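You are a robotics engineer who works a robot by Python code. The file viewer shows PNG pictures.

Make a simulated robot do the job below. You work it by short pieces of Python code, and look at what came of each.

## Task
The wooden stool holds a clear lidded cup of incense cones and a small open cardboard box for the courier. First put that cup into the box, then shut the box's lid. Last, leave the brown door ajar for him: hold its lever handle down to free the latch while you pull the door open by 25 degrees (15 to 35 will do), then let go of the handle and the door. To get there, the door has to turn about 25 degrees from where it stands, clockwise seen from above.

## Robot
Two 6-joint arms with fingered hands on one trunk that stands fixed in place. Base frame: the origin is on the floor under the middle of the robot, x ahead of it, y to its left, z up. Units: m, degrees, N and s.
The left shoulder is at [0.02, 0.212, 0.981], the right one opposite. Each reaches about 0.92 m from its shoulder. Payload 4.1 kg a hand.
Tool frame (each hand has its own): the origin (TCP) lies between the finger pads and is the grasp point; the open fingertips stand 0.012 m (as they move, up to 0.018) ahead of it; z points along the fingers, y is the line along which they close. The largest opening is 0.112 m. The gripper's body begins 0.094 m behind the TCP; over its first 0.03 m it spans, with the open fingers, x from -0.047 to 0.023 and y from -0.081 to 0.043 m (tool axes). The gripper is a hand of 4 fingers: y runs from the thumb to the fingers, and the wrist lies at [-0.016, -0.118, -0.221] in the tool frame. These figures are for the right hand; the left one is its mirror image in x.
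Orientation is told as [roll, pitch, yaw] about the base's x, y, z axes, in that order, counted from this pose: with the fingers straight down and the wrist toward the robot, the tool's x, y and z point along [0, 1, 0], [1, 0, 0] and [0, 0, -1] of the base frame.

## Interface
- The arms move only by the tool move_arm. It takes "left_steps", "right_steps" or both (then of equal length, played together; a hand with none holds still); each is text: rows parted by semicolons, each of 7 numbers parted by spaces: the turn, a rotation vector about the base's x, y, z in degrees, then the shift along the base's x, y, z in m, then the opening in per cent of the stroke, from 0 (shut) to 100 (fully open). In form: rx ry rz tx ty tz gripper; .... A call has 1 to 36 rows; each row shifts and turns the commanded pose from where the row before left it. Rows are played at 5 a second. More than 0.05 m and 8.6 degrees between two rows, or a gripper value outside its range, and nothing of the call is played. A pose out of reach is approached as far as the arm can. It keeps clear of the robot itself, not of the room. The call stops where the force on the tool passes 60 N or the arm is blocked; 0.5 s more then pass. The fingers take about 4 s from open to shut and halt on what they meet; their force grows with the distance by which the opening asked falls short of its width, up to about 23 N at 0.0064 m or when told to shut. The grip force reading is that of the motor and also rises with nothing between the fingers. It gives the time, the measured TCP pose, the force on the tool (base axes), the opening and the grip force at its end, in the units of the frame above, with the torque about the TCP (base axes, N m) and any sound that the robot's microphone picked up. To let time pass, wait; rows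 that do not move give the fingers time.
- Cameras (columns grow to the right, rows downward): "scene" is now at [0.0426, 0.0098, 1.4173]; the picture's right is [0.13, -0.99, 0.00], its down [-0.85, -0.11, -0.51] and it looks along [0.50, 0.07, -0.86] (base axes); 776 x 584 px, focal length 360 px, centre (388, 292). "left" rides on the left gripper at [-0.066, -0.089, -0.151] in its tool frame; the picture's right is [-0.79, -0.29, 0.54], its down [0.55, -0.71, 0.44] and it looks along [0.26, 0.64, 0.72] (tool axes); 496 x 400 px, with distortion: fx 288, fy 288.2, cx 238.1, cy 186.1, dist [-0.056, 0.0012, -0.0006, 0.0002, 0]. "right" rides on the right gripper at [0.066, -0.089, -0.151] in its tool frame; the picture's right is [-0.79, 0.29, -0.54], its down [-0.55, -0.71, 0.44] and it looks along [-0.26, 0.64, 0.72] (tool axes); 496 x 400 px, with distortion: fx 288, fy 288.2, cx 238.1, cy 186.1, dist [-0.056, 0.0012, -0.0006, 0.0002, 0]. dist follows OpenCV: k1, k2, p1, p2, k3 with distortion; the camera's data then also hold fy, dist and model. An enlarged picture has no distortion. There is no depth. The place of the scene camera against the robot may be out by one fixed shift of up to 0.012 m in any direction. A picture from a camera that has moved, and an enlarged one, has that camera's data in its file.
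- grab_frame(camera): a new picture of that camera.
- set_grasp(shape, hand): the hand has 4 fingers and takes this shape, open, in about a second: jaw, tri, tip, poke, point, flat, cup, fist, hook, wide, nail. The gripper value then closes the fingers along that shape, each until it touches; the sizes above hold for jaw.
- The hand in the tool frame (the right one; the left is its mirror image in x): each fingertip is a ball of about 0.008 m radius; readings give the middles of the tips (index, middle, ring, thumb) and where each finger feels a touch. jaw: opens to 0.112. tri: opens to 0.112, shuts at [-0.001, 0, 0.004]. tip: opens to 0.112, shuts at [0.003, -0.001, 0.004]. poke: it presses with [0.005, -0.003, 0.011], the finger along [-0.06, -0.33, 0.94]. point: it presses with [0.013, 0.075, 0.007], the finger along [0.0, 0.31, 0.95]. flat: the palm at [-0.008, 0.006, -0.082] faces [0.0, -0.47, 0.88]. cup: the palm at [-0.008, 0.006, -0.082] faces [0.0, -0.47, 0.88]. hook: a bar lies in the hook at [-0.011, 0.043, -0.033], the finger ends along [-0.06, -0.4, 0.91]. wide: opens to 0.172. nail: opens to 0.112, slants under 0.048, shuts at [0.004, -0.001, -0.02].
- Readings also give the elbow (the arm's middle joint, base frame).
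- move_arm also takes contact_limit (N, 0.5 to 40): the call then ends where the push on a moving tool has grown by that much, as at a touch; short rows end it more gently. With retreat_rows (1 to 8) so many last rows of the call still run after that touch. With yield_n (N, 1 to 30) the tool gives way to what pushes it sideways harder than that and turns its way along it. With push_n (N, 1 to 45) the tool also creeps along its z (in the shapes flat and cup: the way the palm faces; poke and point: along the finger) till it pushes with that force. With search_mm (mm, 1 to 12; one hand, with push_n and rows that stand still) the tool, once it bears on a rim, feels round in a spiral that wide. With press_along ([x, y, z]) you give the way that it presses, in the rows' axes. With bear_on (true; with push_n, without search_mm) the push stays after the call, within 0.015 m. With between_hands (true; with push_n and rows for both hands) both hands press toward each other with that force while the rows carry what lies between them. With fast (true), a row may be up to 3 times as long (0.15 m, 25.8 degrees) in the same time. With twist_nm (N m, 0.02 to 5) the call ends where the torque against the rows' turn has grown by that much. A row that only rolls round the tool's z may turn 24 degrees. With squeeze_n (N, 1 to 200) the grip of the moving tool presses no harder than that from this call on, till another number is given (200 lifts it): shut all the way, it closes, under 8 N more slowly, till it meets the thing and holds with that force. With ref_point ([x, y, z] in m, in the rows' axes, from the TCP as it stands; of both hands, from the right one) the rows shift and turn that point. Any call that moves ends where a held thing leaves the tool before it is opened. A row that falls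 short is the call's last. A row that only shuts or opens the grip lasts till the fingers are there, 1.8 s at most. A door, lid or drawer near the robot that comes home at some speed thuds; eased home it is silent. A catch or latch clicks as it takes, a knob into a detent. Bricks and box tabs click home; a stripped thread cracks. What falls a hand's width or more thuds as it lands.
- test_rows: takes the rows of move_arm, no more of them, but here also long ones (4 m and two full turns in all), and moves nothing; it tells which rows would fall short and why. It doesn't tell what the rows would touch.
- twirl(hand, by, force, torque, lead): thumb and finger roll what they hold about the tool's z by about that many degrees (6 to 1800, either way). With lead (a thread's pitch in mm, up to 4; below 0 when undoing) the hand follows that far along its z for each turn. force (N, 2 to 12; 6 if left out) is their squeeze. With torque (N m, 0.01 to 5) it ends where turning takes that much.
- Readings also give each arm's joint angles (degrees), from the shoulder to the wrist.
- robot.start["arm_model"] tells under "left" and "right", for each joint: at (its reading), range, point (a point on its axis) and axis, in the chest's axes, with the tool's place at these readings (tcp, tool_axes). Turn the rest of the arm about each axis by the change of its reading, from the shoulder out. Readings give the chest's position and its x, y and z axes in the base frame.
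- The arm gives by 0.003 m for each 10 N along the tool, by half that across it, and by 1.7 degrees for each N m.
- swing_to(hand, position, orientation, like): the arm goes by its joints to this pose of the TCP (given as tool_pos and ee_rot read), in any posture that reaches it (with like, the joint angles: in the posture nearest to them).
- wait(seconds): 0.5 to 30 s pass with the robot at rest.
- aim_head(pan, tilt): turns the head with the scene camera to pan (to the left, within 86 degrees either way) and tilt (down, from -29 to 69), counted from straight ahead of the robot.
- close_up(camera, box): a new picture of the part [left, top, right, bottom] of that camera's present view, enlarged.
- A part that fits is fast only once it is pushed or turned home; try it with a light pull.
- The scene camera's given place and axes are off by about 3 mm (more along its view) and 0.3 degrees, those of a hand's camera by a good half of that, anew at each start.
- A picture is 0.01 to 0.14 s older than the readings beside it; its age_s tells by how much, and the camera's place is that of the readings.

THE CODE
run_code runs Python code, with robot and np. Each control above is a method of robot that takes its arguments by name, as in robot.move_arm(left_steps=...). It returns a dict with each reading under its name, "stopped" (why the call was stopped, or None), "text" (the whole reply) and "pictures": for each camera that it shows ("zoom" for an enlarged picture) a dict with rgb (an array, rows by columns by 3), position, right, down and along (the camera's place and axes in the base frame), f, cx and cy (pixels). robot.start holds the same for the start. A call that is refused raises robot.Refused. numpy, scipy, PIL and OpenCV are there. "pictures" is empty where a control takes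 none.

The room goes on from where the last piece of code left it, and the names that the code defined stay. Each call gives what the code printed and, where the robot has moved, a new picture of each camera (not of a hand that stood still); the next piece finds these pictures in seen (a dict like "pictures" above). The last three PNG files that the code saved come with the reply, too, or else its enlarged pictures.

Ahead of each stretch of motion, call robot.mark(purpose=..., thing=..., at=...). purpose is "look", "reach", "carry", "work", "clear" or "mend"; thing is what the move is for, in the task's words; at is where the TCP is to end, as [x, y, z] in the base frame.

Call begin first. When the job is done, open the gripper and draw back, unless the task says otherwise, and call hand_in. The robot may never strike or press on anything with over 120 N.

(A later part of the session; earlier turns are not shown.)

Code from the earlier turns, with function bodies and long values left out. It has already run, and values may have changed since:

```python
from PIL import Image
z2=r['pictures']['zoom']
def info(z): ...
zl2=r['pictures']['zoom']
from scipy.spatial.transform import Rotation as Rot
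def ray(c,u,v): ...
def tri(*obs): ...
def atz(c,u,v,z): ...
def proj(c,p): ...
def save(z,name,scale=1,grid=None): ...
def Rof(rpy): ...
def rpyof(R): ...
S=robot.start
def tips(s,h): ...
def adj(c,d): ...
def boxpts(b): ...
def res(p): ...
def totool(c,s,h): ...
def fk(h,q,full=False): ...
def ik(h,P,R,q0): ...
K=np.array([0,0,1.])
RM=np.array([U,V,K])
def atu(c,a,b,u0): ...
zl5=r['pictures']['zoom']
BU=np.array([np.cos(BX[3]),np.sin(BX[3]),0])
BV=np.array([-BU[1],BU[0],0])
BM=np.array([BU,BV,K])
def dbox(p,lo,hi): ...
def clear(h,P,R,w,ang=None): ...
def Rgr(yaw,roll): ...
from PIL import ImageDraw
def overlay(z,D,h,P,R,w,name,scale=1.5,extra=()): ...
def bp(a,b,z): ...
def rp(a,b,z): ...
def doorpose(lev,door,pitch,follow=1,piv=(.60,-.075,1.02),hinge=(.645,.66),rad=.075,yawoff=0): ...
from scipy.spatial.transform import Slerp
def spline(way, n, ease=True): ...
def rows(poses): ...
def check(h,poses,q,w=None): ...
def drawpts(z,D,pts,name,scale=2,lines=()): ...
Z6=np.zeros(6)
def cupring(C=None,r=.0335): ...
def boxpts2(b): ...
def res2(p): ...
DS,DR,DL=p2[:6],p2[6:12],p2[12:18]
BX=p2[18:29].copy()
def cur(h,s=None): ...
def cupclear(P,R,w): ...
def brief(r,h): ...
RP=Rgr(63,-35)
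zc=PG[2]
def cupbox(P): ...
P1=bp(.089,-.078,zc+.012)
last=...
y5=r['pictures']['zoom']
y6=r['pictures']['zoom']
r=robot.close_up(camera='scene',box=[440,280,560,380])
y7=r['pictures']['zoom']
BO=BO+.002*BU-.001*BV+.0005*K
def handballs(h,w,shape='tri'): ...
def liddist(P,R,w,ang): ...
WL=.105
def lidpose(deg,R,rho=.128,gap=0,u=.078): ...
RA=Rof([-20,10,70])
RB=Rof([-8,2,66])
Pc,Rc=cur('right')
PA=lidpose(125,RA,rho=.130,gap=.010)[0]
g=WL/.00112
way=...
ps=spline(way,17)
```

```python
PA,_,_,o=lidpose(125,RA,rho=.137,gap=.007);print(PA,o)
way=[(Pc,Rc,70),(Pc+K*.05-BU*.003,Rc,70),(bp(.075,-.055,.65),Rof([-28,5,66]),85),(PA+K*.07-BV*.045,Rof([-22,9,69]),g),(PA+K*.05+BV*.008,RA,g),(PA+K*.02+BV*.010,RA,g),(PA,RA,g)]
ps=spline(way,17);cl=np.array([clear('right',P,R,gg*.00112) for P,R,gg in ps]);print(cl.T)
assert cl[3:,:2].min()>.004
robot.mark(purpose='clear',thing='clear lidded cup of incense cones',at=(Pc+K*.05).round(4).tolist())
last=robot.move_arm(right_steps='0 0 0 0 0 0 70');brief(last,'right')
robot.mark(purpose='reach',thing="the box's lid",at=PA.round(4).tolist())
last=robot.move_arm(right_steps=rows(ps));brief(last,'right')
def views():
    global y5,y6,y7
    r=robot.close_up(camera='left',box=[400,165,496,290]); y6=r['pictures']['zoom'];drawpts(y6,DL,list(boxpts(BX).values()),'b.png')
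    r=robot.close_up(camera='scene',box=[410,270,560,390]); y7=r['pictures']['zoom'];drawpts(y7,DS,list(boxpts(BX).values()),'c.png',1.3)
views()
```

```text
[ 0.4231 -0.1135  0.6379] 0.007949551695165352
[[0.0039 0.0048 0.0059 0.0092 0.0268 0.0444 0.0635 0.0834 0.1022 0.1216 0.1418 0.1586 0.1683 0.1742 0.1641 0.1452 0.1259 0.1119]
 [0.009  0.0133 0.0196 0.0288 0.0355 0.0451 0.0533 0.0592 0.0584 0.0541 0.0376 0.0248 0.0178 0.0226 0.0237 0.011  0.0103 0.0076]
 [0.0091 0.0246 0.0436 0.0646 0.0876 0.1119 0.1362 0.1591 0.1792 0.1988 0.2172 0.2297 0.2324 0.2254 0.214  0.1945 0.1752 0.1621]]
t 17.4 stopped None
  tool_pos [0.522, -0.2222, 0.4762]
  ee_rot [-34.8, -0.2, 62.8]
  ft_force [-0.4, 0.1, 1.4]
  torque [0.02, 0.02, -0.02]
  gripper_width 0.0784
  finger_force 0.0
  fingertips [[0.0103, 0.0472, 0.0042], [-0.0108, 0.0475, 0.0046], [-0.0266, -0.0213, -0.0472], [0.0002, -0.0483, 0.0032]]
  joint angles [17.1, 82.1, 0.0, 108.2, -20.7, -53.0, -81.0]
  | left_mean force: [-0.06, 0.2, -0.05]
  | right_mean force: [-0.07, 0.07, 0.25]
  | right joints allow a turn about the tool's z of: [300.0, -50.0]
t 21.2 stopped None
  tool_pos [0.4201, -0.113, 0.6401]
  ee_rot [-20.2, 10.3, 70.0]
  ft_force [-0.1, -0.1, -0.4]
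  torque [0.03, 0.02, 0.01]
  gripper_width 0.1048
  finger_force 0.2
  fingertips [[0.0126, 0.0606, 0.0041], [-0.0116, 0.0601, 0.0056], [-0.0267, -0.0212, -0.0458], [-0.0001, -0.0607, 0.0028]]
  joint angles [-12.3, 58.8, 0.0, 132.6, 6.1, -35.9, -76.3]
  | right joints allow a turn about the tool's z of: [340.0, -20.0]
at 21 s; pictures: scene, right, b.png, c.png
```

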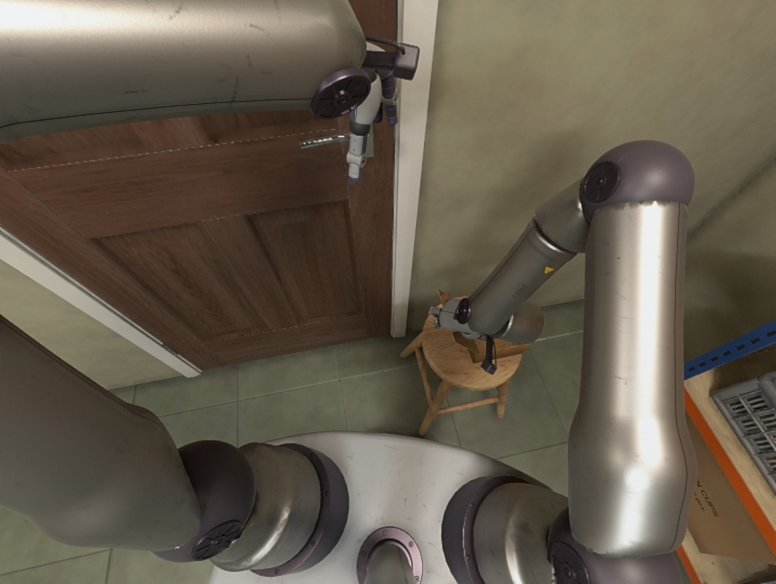

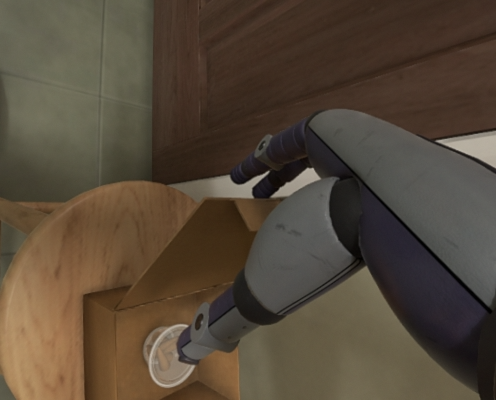

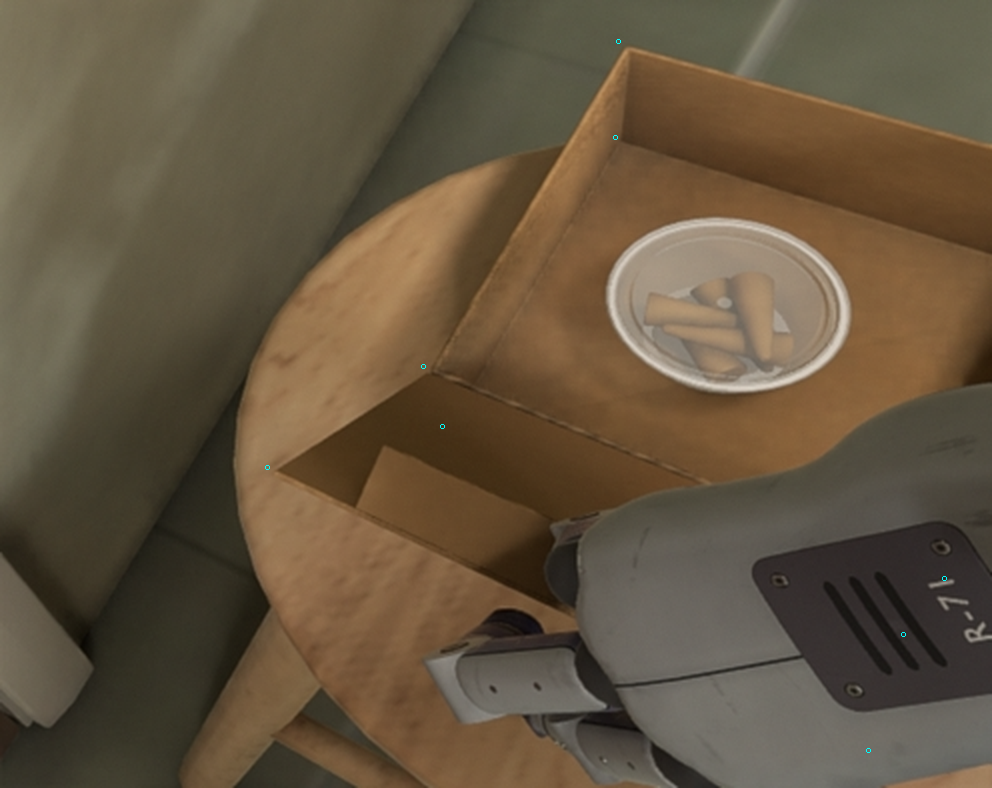

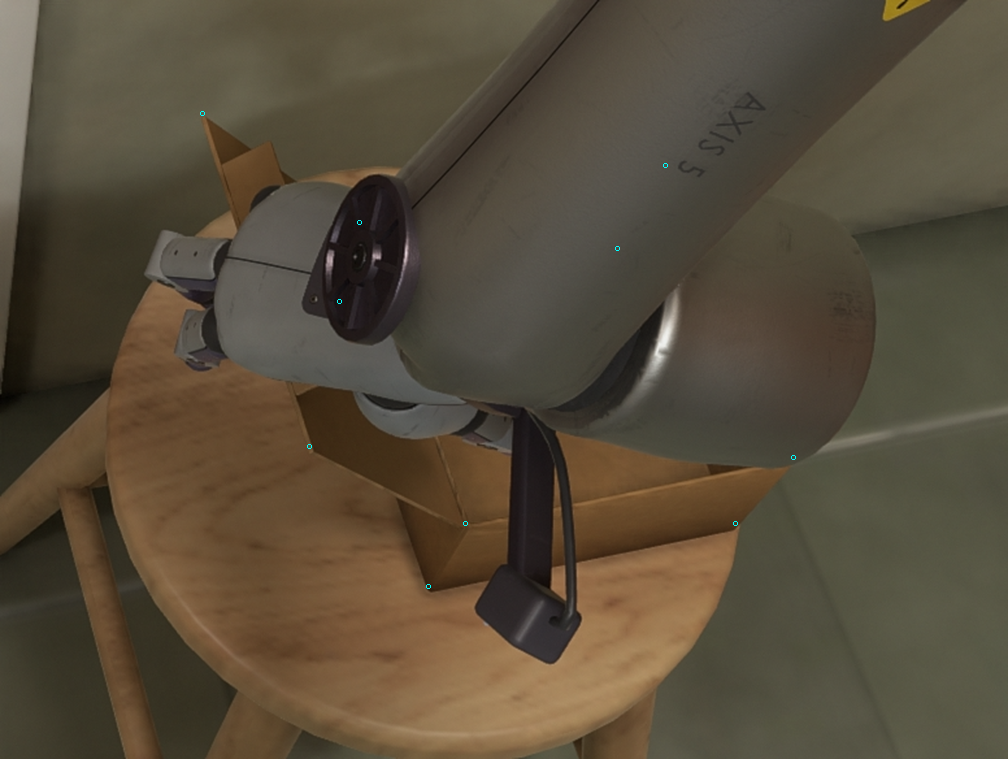

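```python
SL=Slerp([0,1],Rot.from_matrix([RA,RB]))
def arc(deg):
    R=SL(np.clip((105-deg)/90,0,1)).as_matrix()
    return (lidpose(deg,R,rho=np.interp(deg,[0,100,125],[.131,.130,.135]),u=.081)[0],R,g)
robot.mark(purpose='work',thing="the box's lid",at=arc(0)[0].round(4).tolist())
Pc,Rc=cur('right')
ps=[(Pc,Rc,g)]+[arc(d) for d in(124,119,113,107)]
last=robot.move_arm(right_steps=rows(ps));brief(last,'right');print(ps[-1][0]);views()
```

```text
t 22.3 stopped None
  tool_pos [0.4425, -0.1571, 0.6578]
  ee_rot [-19.9, 9.9, 70.2]
  ft_force [0.8, 0.5, 1.7]
  torque [0.03, -0.01, 0.02]
  gripper_width 0.1048
  finger_force 0.0
  fingertips [[0.0126, 0.0606, 0.0041], [-0.0116, 0.0601, 0.0056], [-0.0267, -0.0212, -0.0458], [-0.0001, -0.0607, 0.0028]]
  joint angles [-5.3, 52.7, 0.0, 131.1, 0.3, -28.4, -77.8]
  | right joints allow a turn about the tool's z of: [300.0, -250.0]
[ 0.4414 -0.1565  0.6602]
at 22 s; pictures: scene, right, b.png, c.png
```

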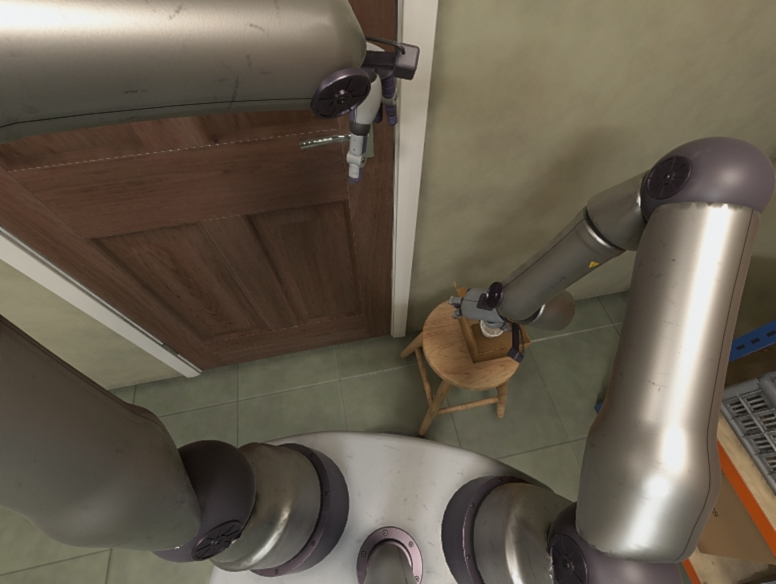

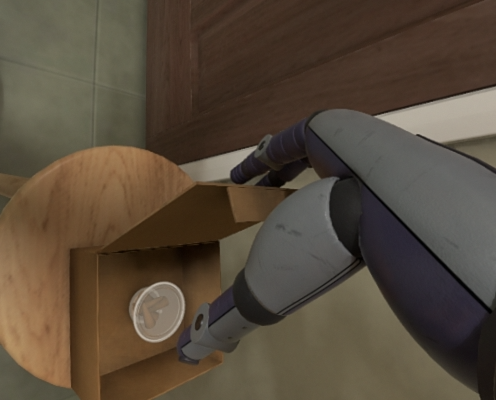

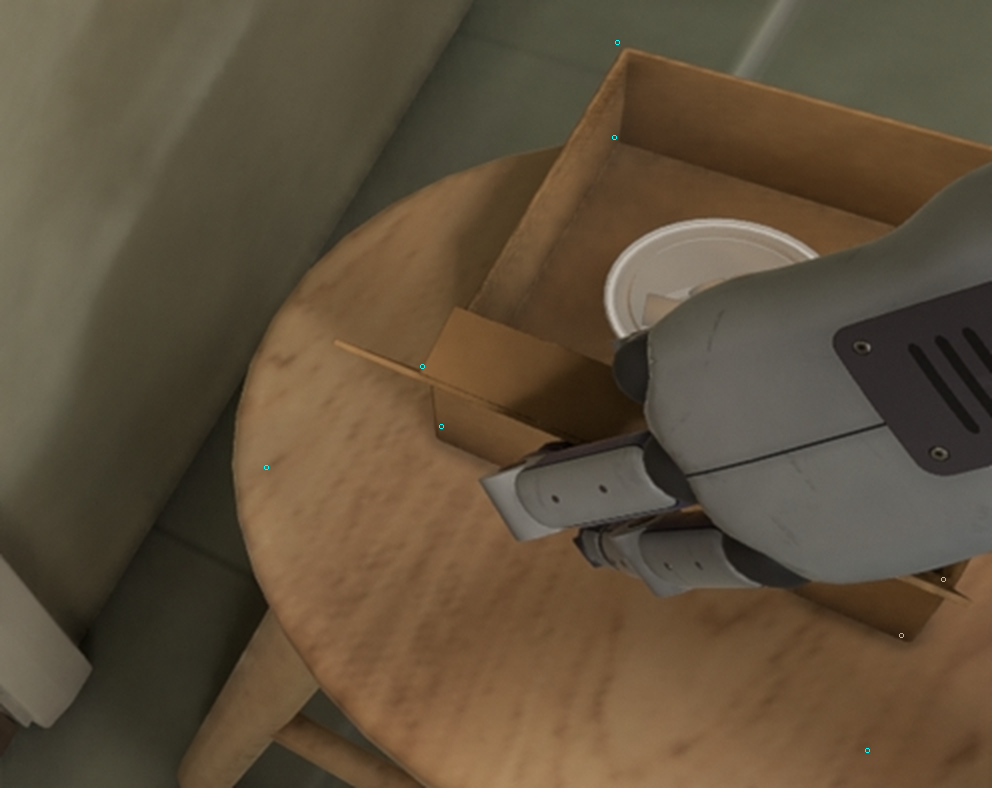

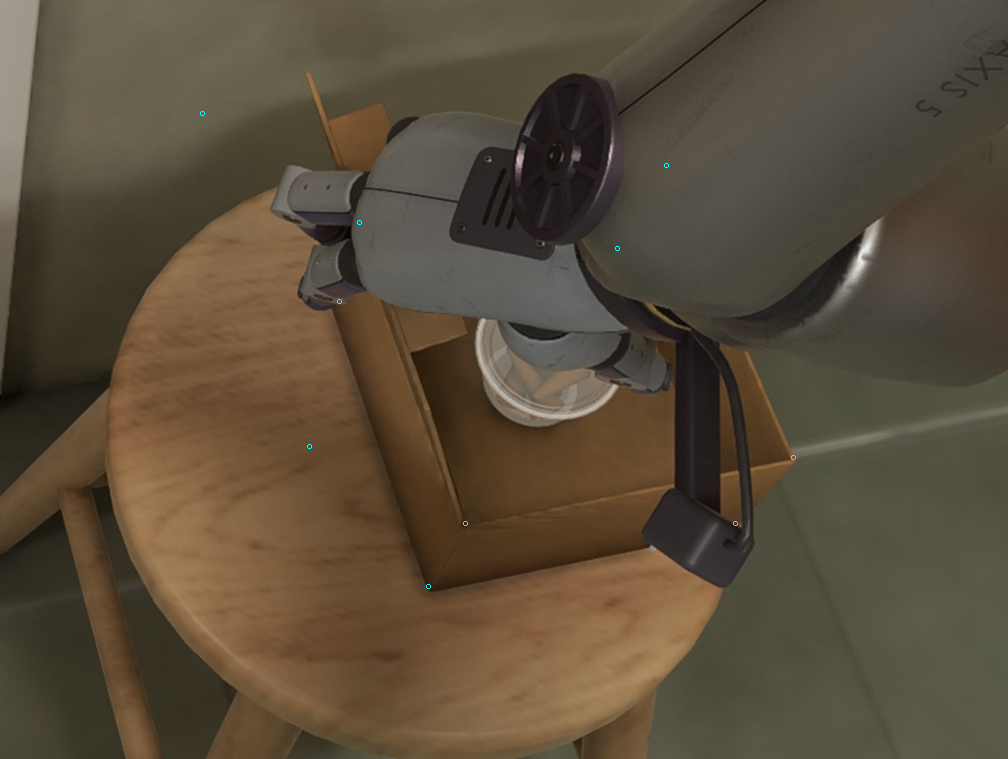

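```python
ps=[arc(d) for d in(107,101,94,86,78,70,62,54,46,38,31,25,20,16)]
last=robot.move_arm(right_steps=rows(ps));brief(last,'right');print(ps[-1][0]);views()
```

```text
t 25.3 stopped None
  tool_pos [0.4948, -0.3178, 0.5759]
  ee_rot [-8.2, 2.2, 66.0]
  ft_force [-0.8, -0.1, 0.2]
  torque [-0.01, 0.02, 0.01]
  gripper_width 0.1048
  finger_force 0.1
  fingertips [[0.0126, 0.0606, 0.0041], [-0.0108, 0.0609, 0.0049], [-0.0267, -0.0212, -0.0458], [-0.0001, -0.0607, 0.0028]]
  joint angles [30.0, 59.2, 0.0, 110.4, -83.1, -18.6, -17.7]
  | right joints allow a turn about the tool's z of: [0.0, 0.0]
[ 0.495  -0.3172  0.579 ]
at 25 s; pictures: scene, right, b.png, c.png
```

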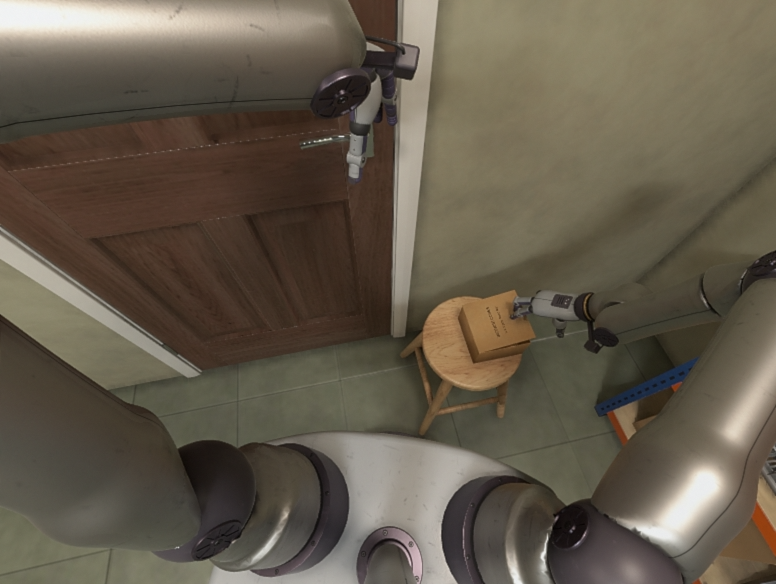

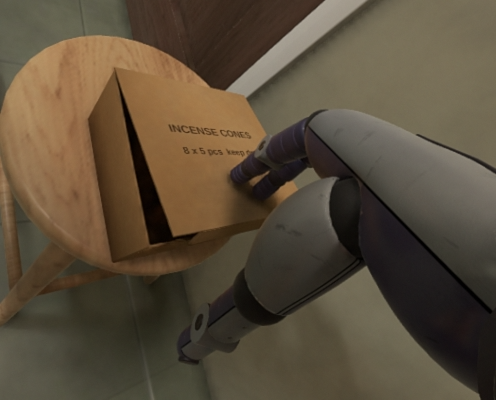

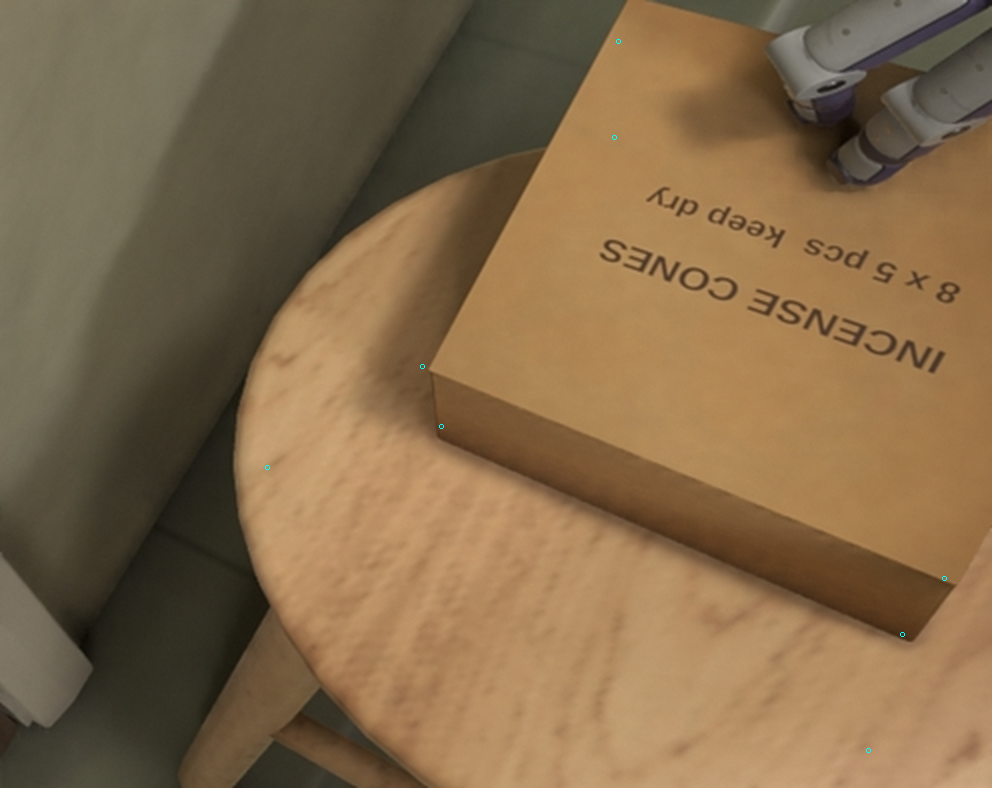

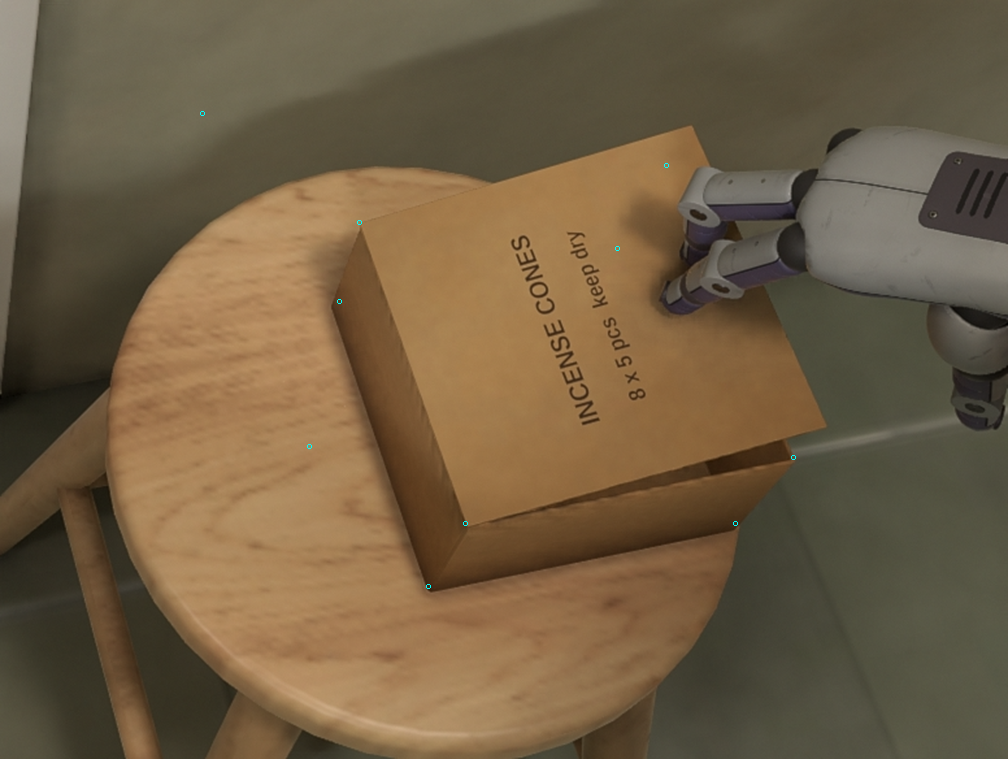

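```python
Pc,Rc=cur('right')
ps=[(Pc,RB,g)]+[arc(d) for d in(12,9,6,4,2,0,-1)]
print([p[0].round(4) for p in ps])
last=robot.move_arm(right_steps=rows(ps),contact_limit=8);brief(last,'right');views()
r=robot.close_up(camera='right',box=[40,0,330,280]); y5=r['pictures']['zoom'];save(y5,'a.png',2)
```

```text
[array([ 0.4948, -0.3178,  0.5759]), array([ 0.4959, -0.3201,  0.5702]), array([ 0.4965, -0.3217,  0.5644]), array([ 0.497 , -0.3231,  0.5585]), array([ 0.4973, -0.3239,  0.5544]), array([ 0.4975, -0.3246,  0.5504]), array([ 0.4977, -0.3251,  0.5463]), array([ 0.4978, -0.3253,  0.5442])]
t 27.1 stopped None
  tool_pos [0.4984, -0.3254, 0.5457]
  ee_rot [-8.3, 1.9, 65.9]
  ft_force [0.6, 0.3, 2.2]
  torque [0.04, -0.05, 0.01]
  gripper_width 0.1048
  finger_force 0.1
  fingertips [[0.0126, 0.0606, 0.0041], [-0.0108, 0.0609, 0.0049], [-0.0267, -0.0212, -0.0458], [-0.0001, -0.0607, 0.0028]]
  joint angles [31.8, 63.6, 0.0, 105.9, -85.4, -18.9, -17.2]
  | right_touch: [[0.0133, 0.0603, 0.0111], -, -, -]
  | right joints allow a turn about the tool's z of: [0.0, 0.0]
  | heard: thud
at 27 s; pictures: scene, right, b.png, c.png, a.png
```

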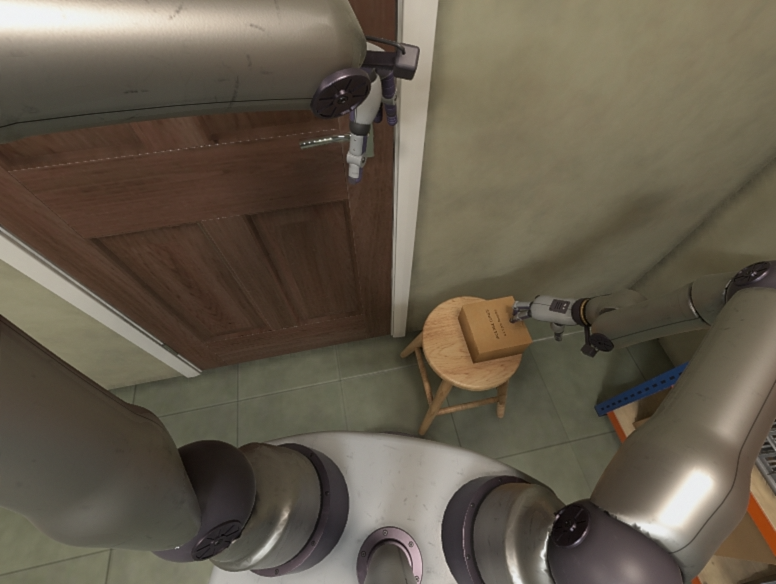

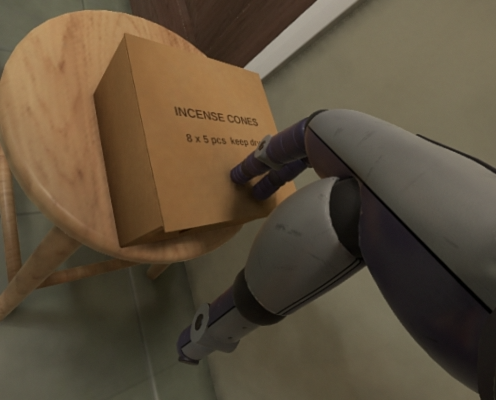

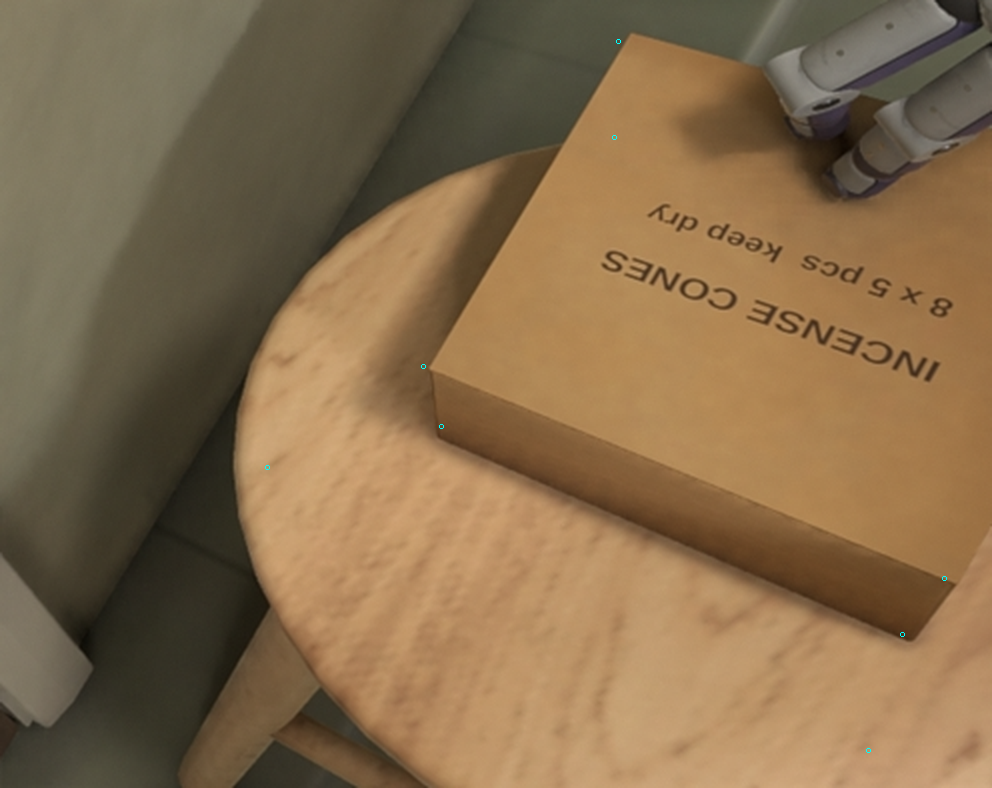

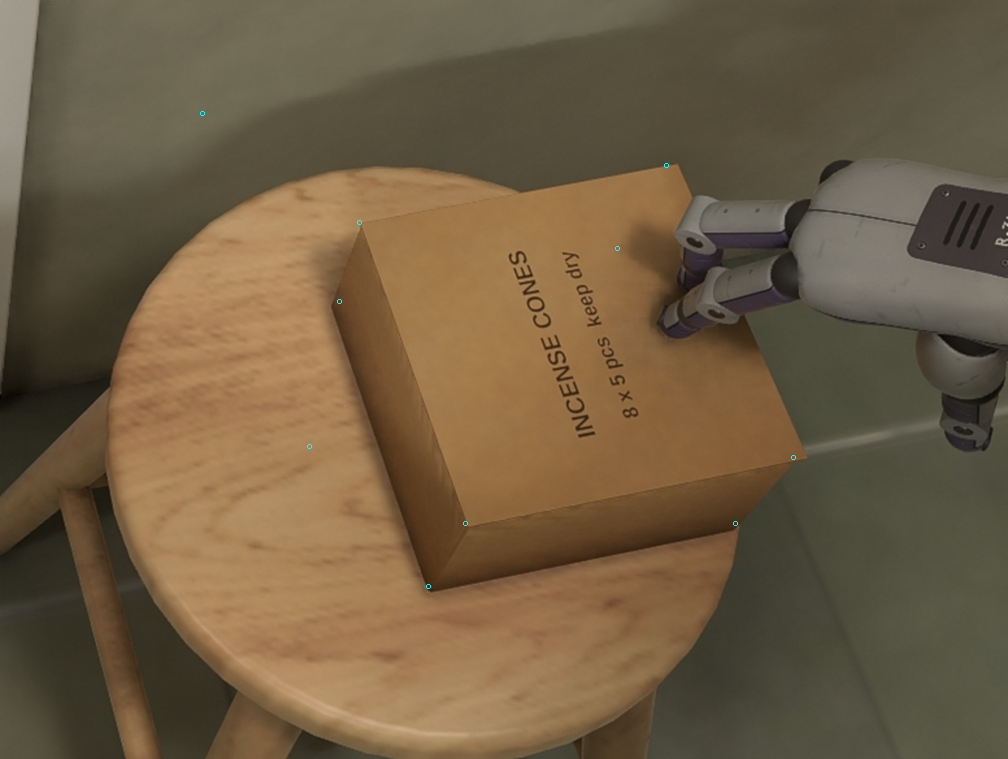

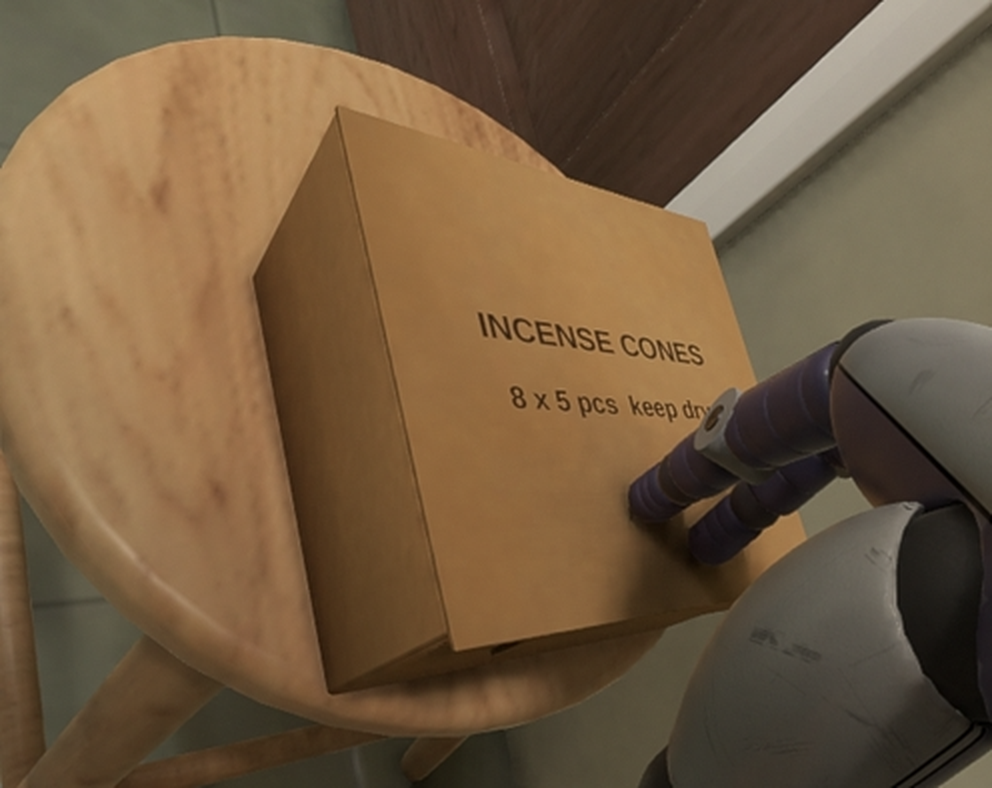

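```python
last=robot.move_arm(right_steps='0 0 0 0 0 -0.001 %.1f; 0 0 0 0 0 -0.001 %.1f'%(g,g),contact_limit=5);brief(last,'right')
Pc,Rc=cur('right');PE=Pc+np.array([-.02,-.025,.11])
robot.mark(purpose='clear',thing="the box's lid",at=PE.round(4).tolist())
ps=spline([(Pc,Rc,g),(Pc+[0,0,.025],Rc,g),(PE,Rc,g)],7)
last=robot.move_arm(right_steps=rows(ps));brief(last,'right');views()
r=robot.close_up(camera='right',box=[0,50,260,300]); y5=r['pictures']['zoom'];save(y5,'a.png',2)
```

```text
t 27.6 stopped None
  tool_pos [0.4984, -0.3254, 0.5452]
  ee_rot [-8.3, 1.8, 66.0]
  ft_force [0.1, -1.6, 4.1]
  torque [0.26, -0.08, 0.0]
  gripper_width 0.1048
  finger_force 0.0
  fingertips [[0.0126, 0.0606, 0.0041], [-0.0108, 0.0609, 0.0049], [-0.0267, -0.0212, -0.0458], [-0.0001, -0.0607, 0.0028]]
  joint angles [32.0, 63.7, 0.0, 105.8, -85.6, -19.1, -17.1]
  | right_touch: [[0.0151, 0.0641, 0.0105], -, -, -]
  | right joints allow a turn about the tool's z of: [0.0, 0.0]
t 29.5 stopped None
  tool_pos [0.4785, -0.3488, 0.6529]
  ee_rot [-8.3, 2.0, 66.0]
  ft_force [0.8, -0.2, 0.3]
  torque [-0.01, -0.01, -0.03]
  gripper_width 0.1048
  finger_force 0.2
  fingertips [[0.0126, 0.0606, 0.0041], [-0.0108, 0.0609, 0.0049], [-0.0267, -0.0212, -0.0458], [-0.0001, -0.0607, 0.0028]]
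  joint angles [34.4, 47.4, 0.0, 115.8, -105.5, -20.1, 1.5]
  | right joints allow a turn about the tool's z of: [0.0, 0.0]
at 29 s; pictures: scene, right, b.png, c.png, a.png
```

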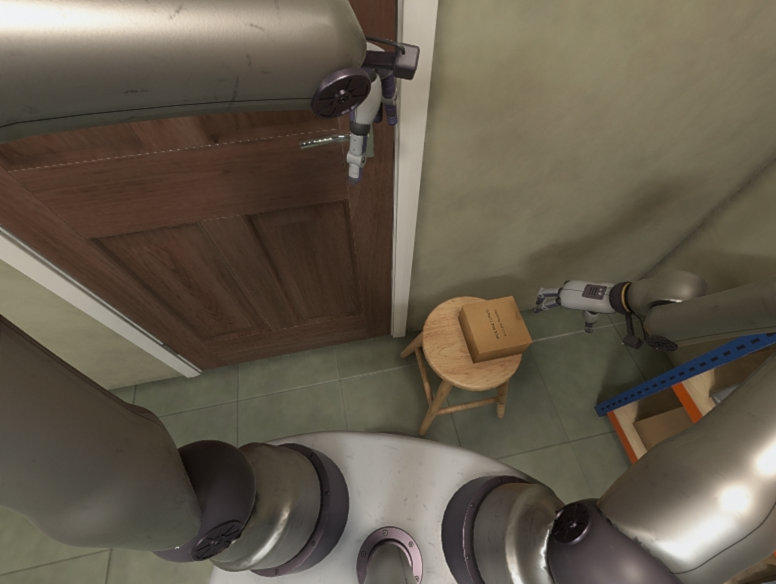

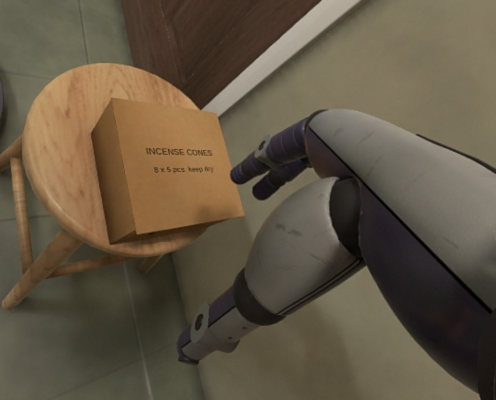

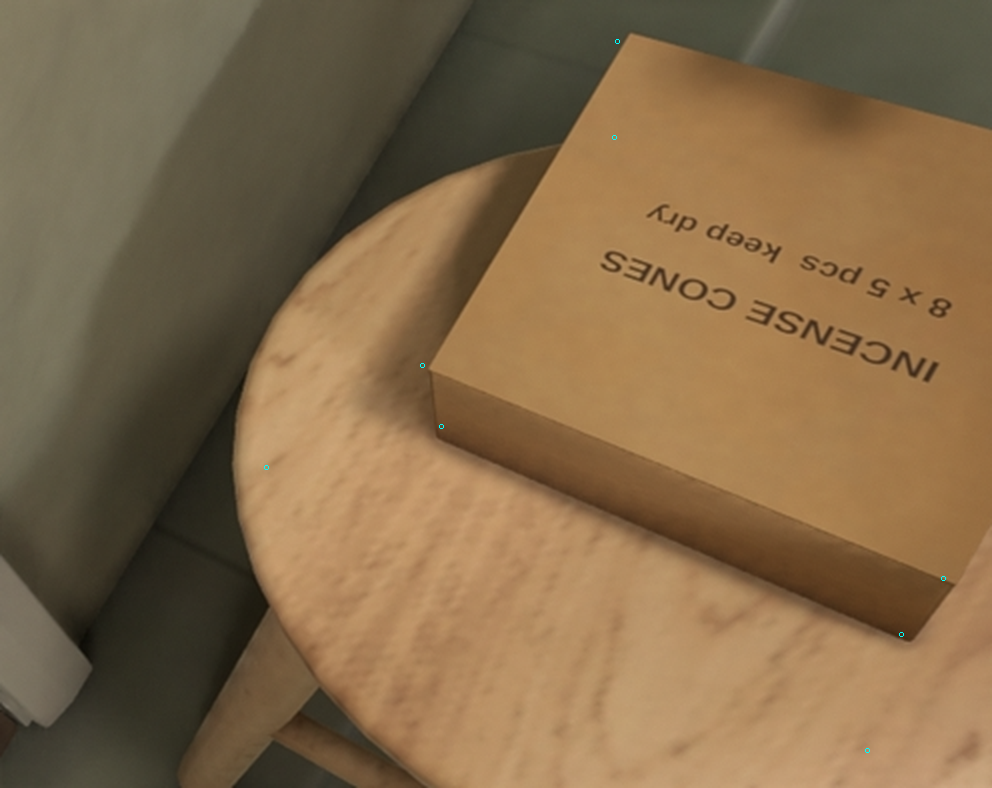

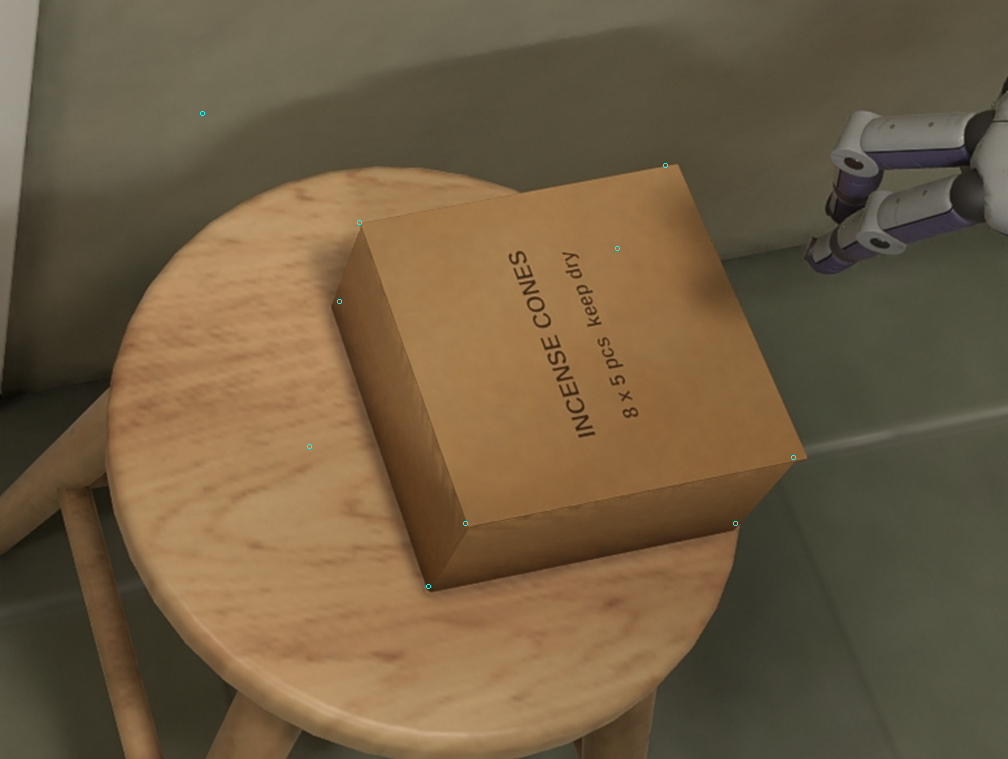

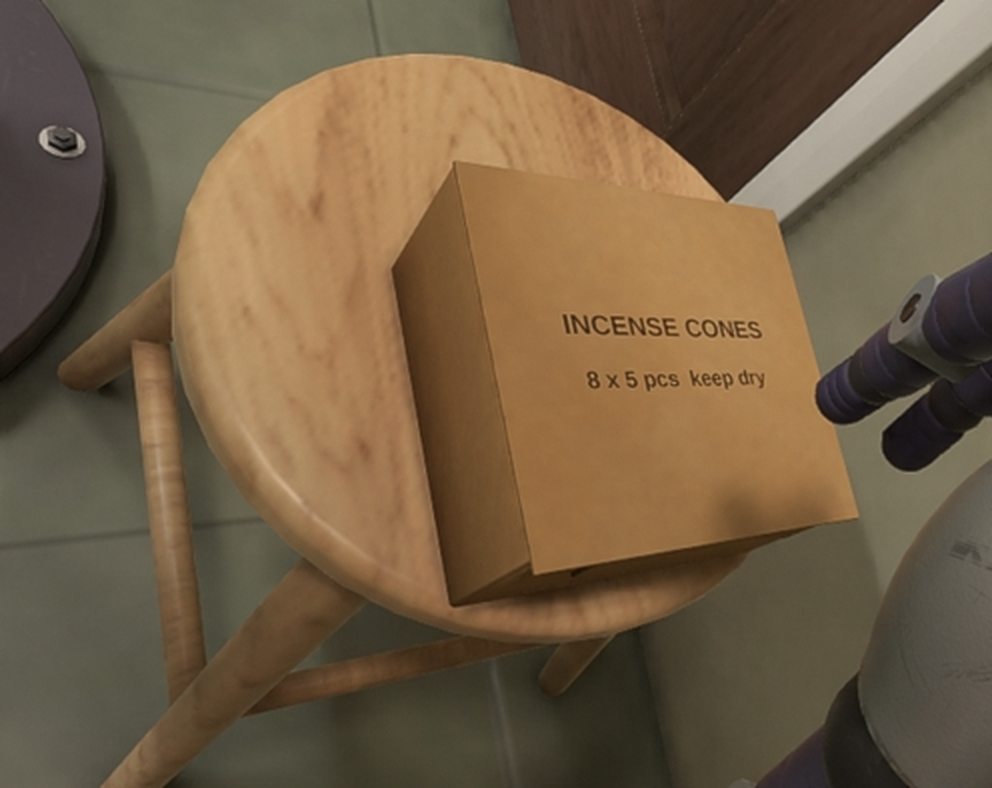

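```python
c5=adj(zl5,DL);c2=adj(z2,DS);cl2=adj(zl2,DL)
print('plate corner',RM@tri((c2,542,352),(c5,947/2,492/2))[0])
for u0 in(.64,.645,.65):
    root=atu(c5,210/2,225/2,u0);print(u0,RM@root,'collar',RM@atz(c5,195,170,root[2]),'bend',RM@atz(c5,335,265,root[2]),'bar',RM@atz(c5,300,325,root[2]),'tip',RM@atz(c2,151,288,root[2]),'mid',RM@atz(c2,320,254,root[2]),'in',RM@atz(c2,412,249,root[2]))
r=robot.close_up(camera='scene',box=[280,90,410,200]); z8=r['pictures']['zoom'];save(z8,'a.png',1.3)
r=robot.close_up(camera='scene',box=[110,300,250,400]); z9=r['pictures']['zoom'];save(z9,'b.png',1.3)
r=robot.close_up(camera='scene',box=[320,280,440,370]); z10=r['pictures']['zoom'];save(z10,'c.png',1.3)
```

```text
plate corner [ 0.6446 -0.0947  0.9362]
0.64 [ 0.64   -0.0701  1.0607] collar [ 0.6036 -0.0712  1.0607] bend [ 0.5557 -0.0719  1.0607] bar [ 0.5544 -0.0598  1.0607] tip [0.5419 0.036  1.0607] mid [ 0.5474 -0.0144  1.0607] in [ 0.5441 -0.0415  1.0607]
0.645 [ 0.645  -0.07    1.0573] collar [ 0.608  -0.0712  1.0573] bend [ 0.5593 -0.0718  1.0573] bar [ 0.558  -0.0595  1.0573] tip [0.5466 0.0364 1.0573] mid [ 0.5521 -0.0145  1.0573] in [ 0.5488 -0.0419  1.0573]
0.65 [ 0.65   -0.0699  1.0539] collar [ 0.6124 -0.0711  1.0539] bend [ 0.5628 -0.0717  1.0539] bar [ 0.5615 -0.0592  1.0539] tip [0.5513 0.0368 1.0539] mid [ 0.5568 -0.0146  1.0539] in [ 0.5535 -0.0423  1.0539]
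at 29 s; pictures: a.png, b.png, c.png
```

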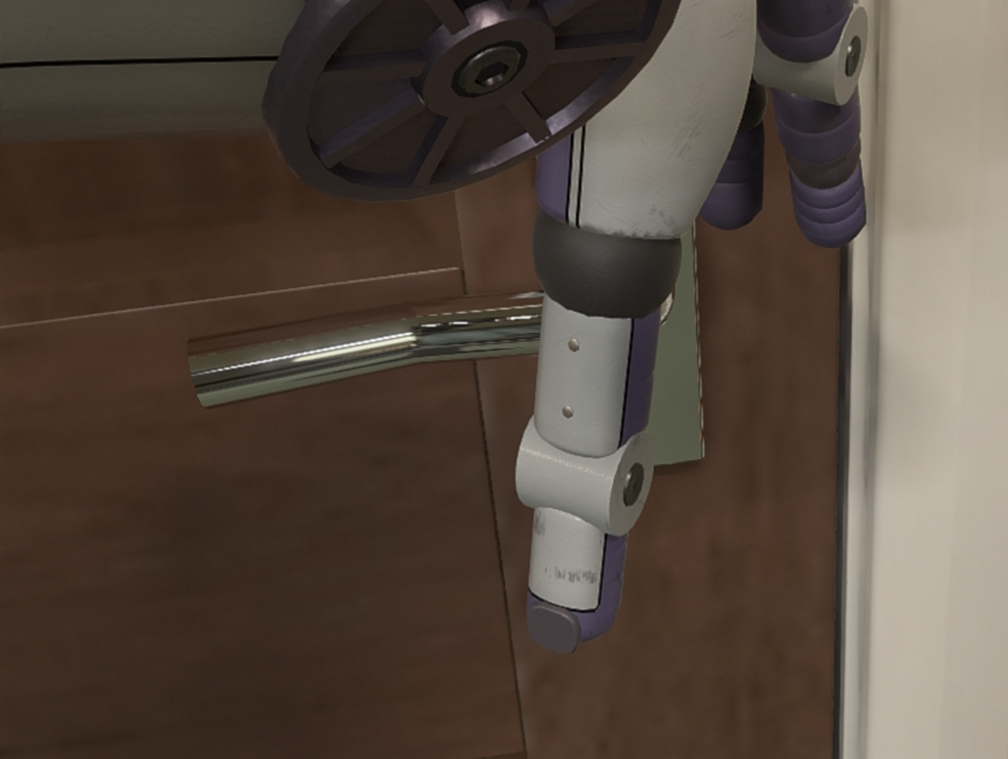

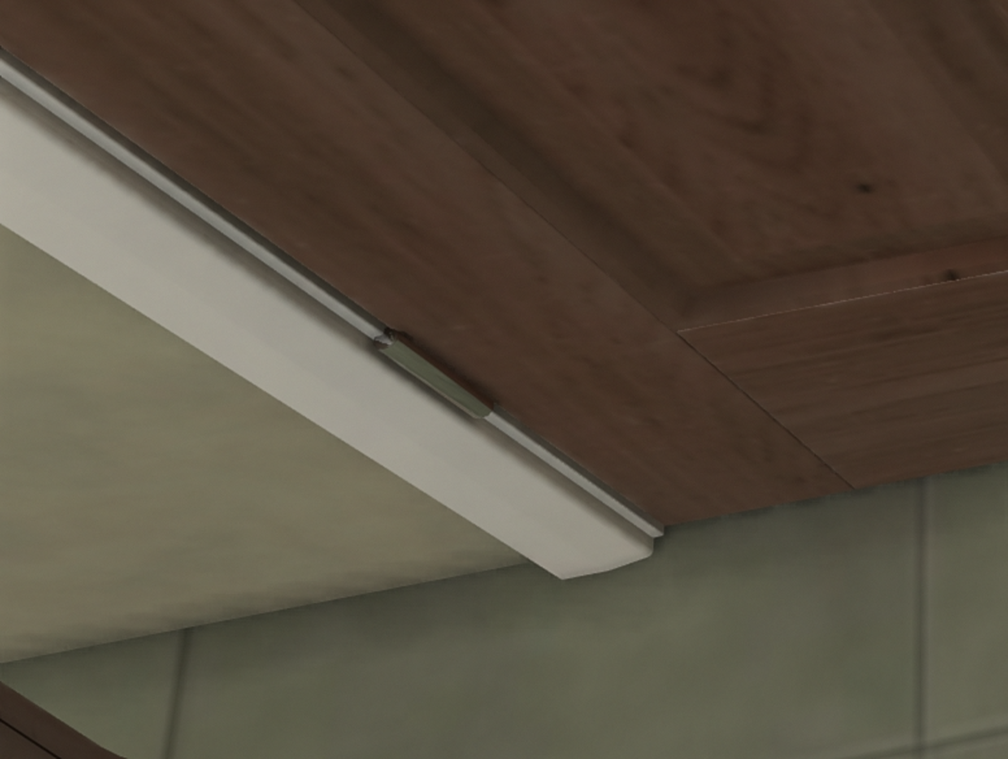

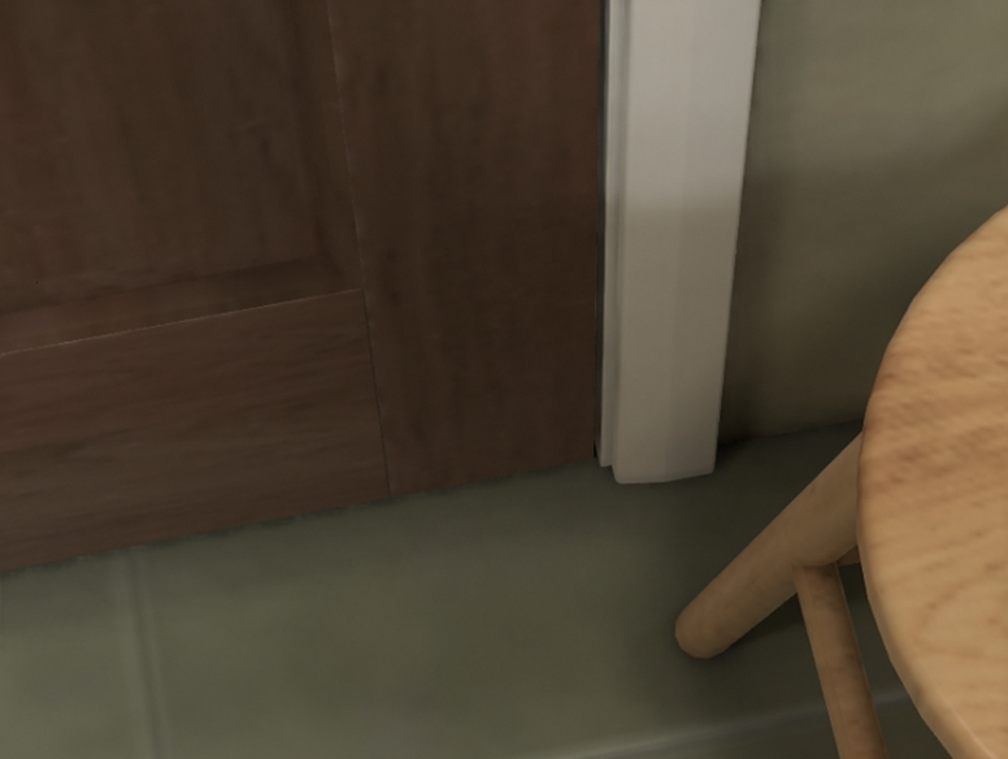

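```python
c9=adj(z9,DS);c10=adj(z10,DS)
for z in(0,.008):
    a=atz(c9,662/1.3,527/1.3,z);b=atz(c10,594/1.3,458/1.3,z);print(z,RM@a,RM@b,np.linalg.norm(a-b))
print('jamb',RM@atz(c9,662/1.3,535/1.3,0),RM@atz(c10,600/1.3,466/1.3,0),'wall',RM@atz(c9,0,662/1.3,0),RM@atz(c10,860/1.3,420/1.3,0))
for u0 in(.64,.645,.65): print('hinge',RM@atu(c9,387/1.3,337/1.3,u0),RM@atu(c9,486/1.3,410/1.3,u0))
def camat(h,P,R):
    c=totool(S['pictures'][h],S,h);M=np.diag([-1,1,1]) if h=='left' else np.eye(3);o=dict(c)
    o['position']=P+R@M@c['position']
    for k in('right','down','along'): o[k]=R@M@c[k]
    return o
im=Image.fromarray(S['pictures']['left']['rgb']).resize((992,800));d=ImageDraw.Draw(im)
for col,(P,R) in dict(red=(rp(.52,-.015,1.125),Rof([0,8,19.2])),cyan=(rp(.50,-.035,1.12),Rof([0,5,10])),yellow=(rp(.53,0,1.11),Rof([0,8,19.2]))).items():
    c=camat('left',P,R);print(col,ik('left',P,R,S['left_joint angles']))
    for (ub,zb) in((.553,1.057),(.59,1.03)):
        d.line([tuple(proj(c,rp(*x))*2) for x in((.645,-.072,zb),(ub,-.072,zb),(ub,.037,zb))],fill=col,width=2)
im.save('a.png')
```

```text
0 [ 0.6542  0.6519 -0.    ] [ 0.6569 -0.136   0.    ] 0.7878558807233225
0.008 [0.6508 0.6482 0.008 ] [ 0.6535 -0.1352  0.008 ] 0.7834351265687484
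jamb [0.6494 0.6516 0.    ] [ 0.652  -0.1381  0.    ] wall [ 0.6482  1.0058 -0.    ] [ 0.6503 -0.2746  0.    ]
hinge [0.64   0.6399 0.3091] [0.64   0.6413 0.216 ]
hinge [0.645  0.6453 0.2998] [0.645  0.6467 0.2059]
hinge [0.65   0.6507 0.2904] [0.65   0.6521 0.1958]
red (array([-32.6753,  16.6723,   0.    ,  91.4724, -42.4423,  68.0147,  62.0348]), 1.0693122722591848e-13)
cyan (array([-35.4632,  13.9337,   0.    ,  98.4497, -44.1337,  61.1832,  59.5921]), 9.876003103072859e-13)
yellow (array([-29.8445,  15.9141,   0.    ,  94.2907, -43.1254,  64.6869,  61.4195]), 3.0730038981859623e-13)
at 29 s; pictures: a.png
```

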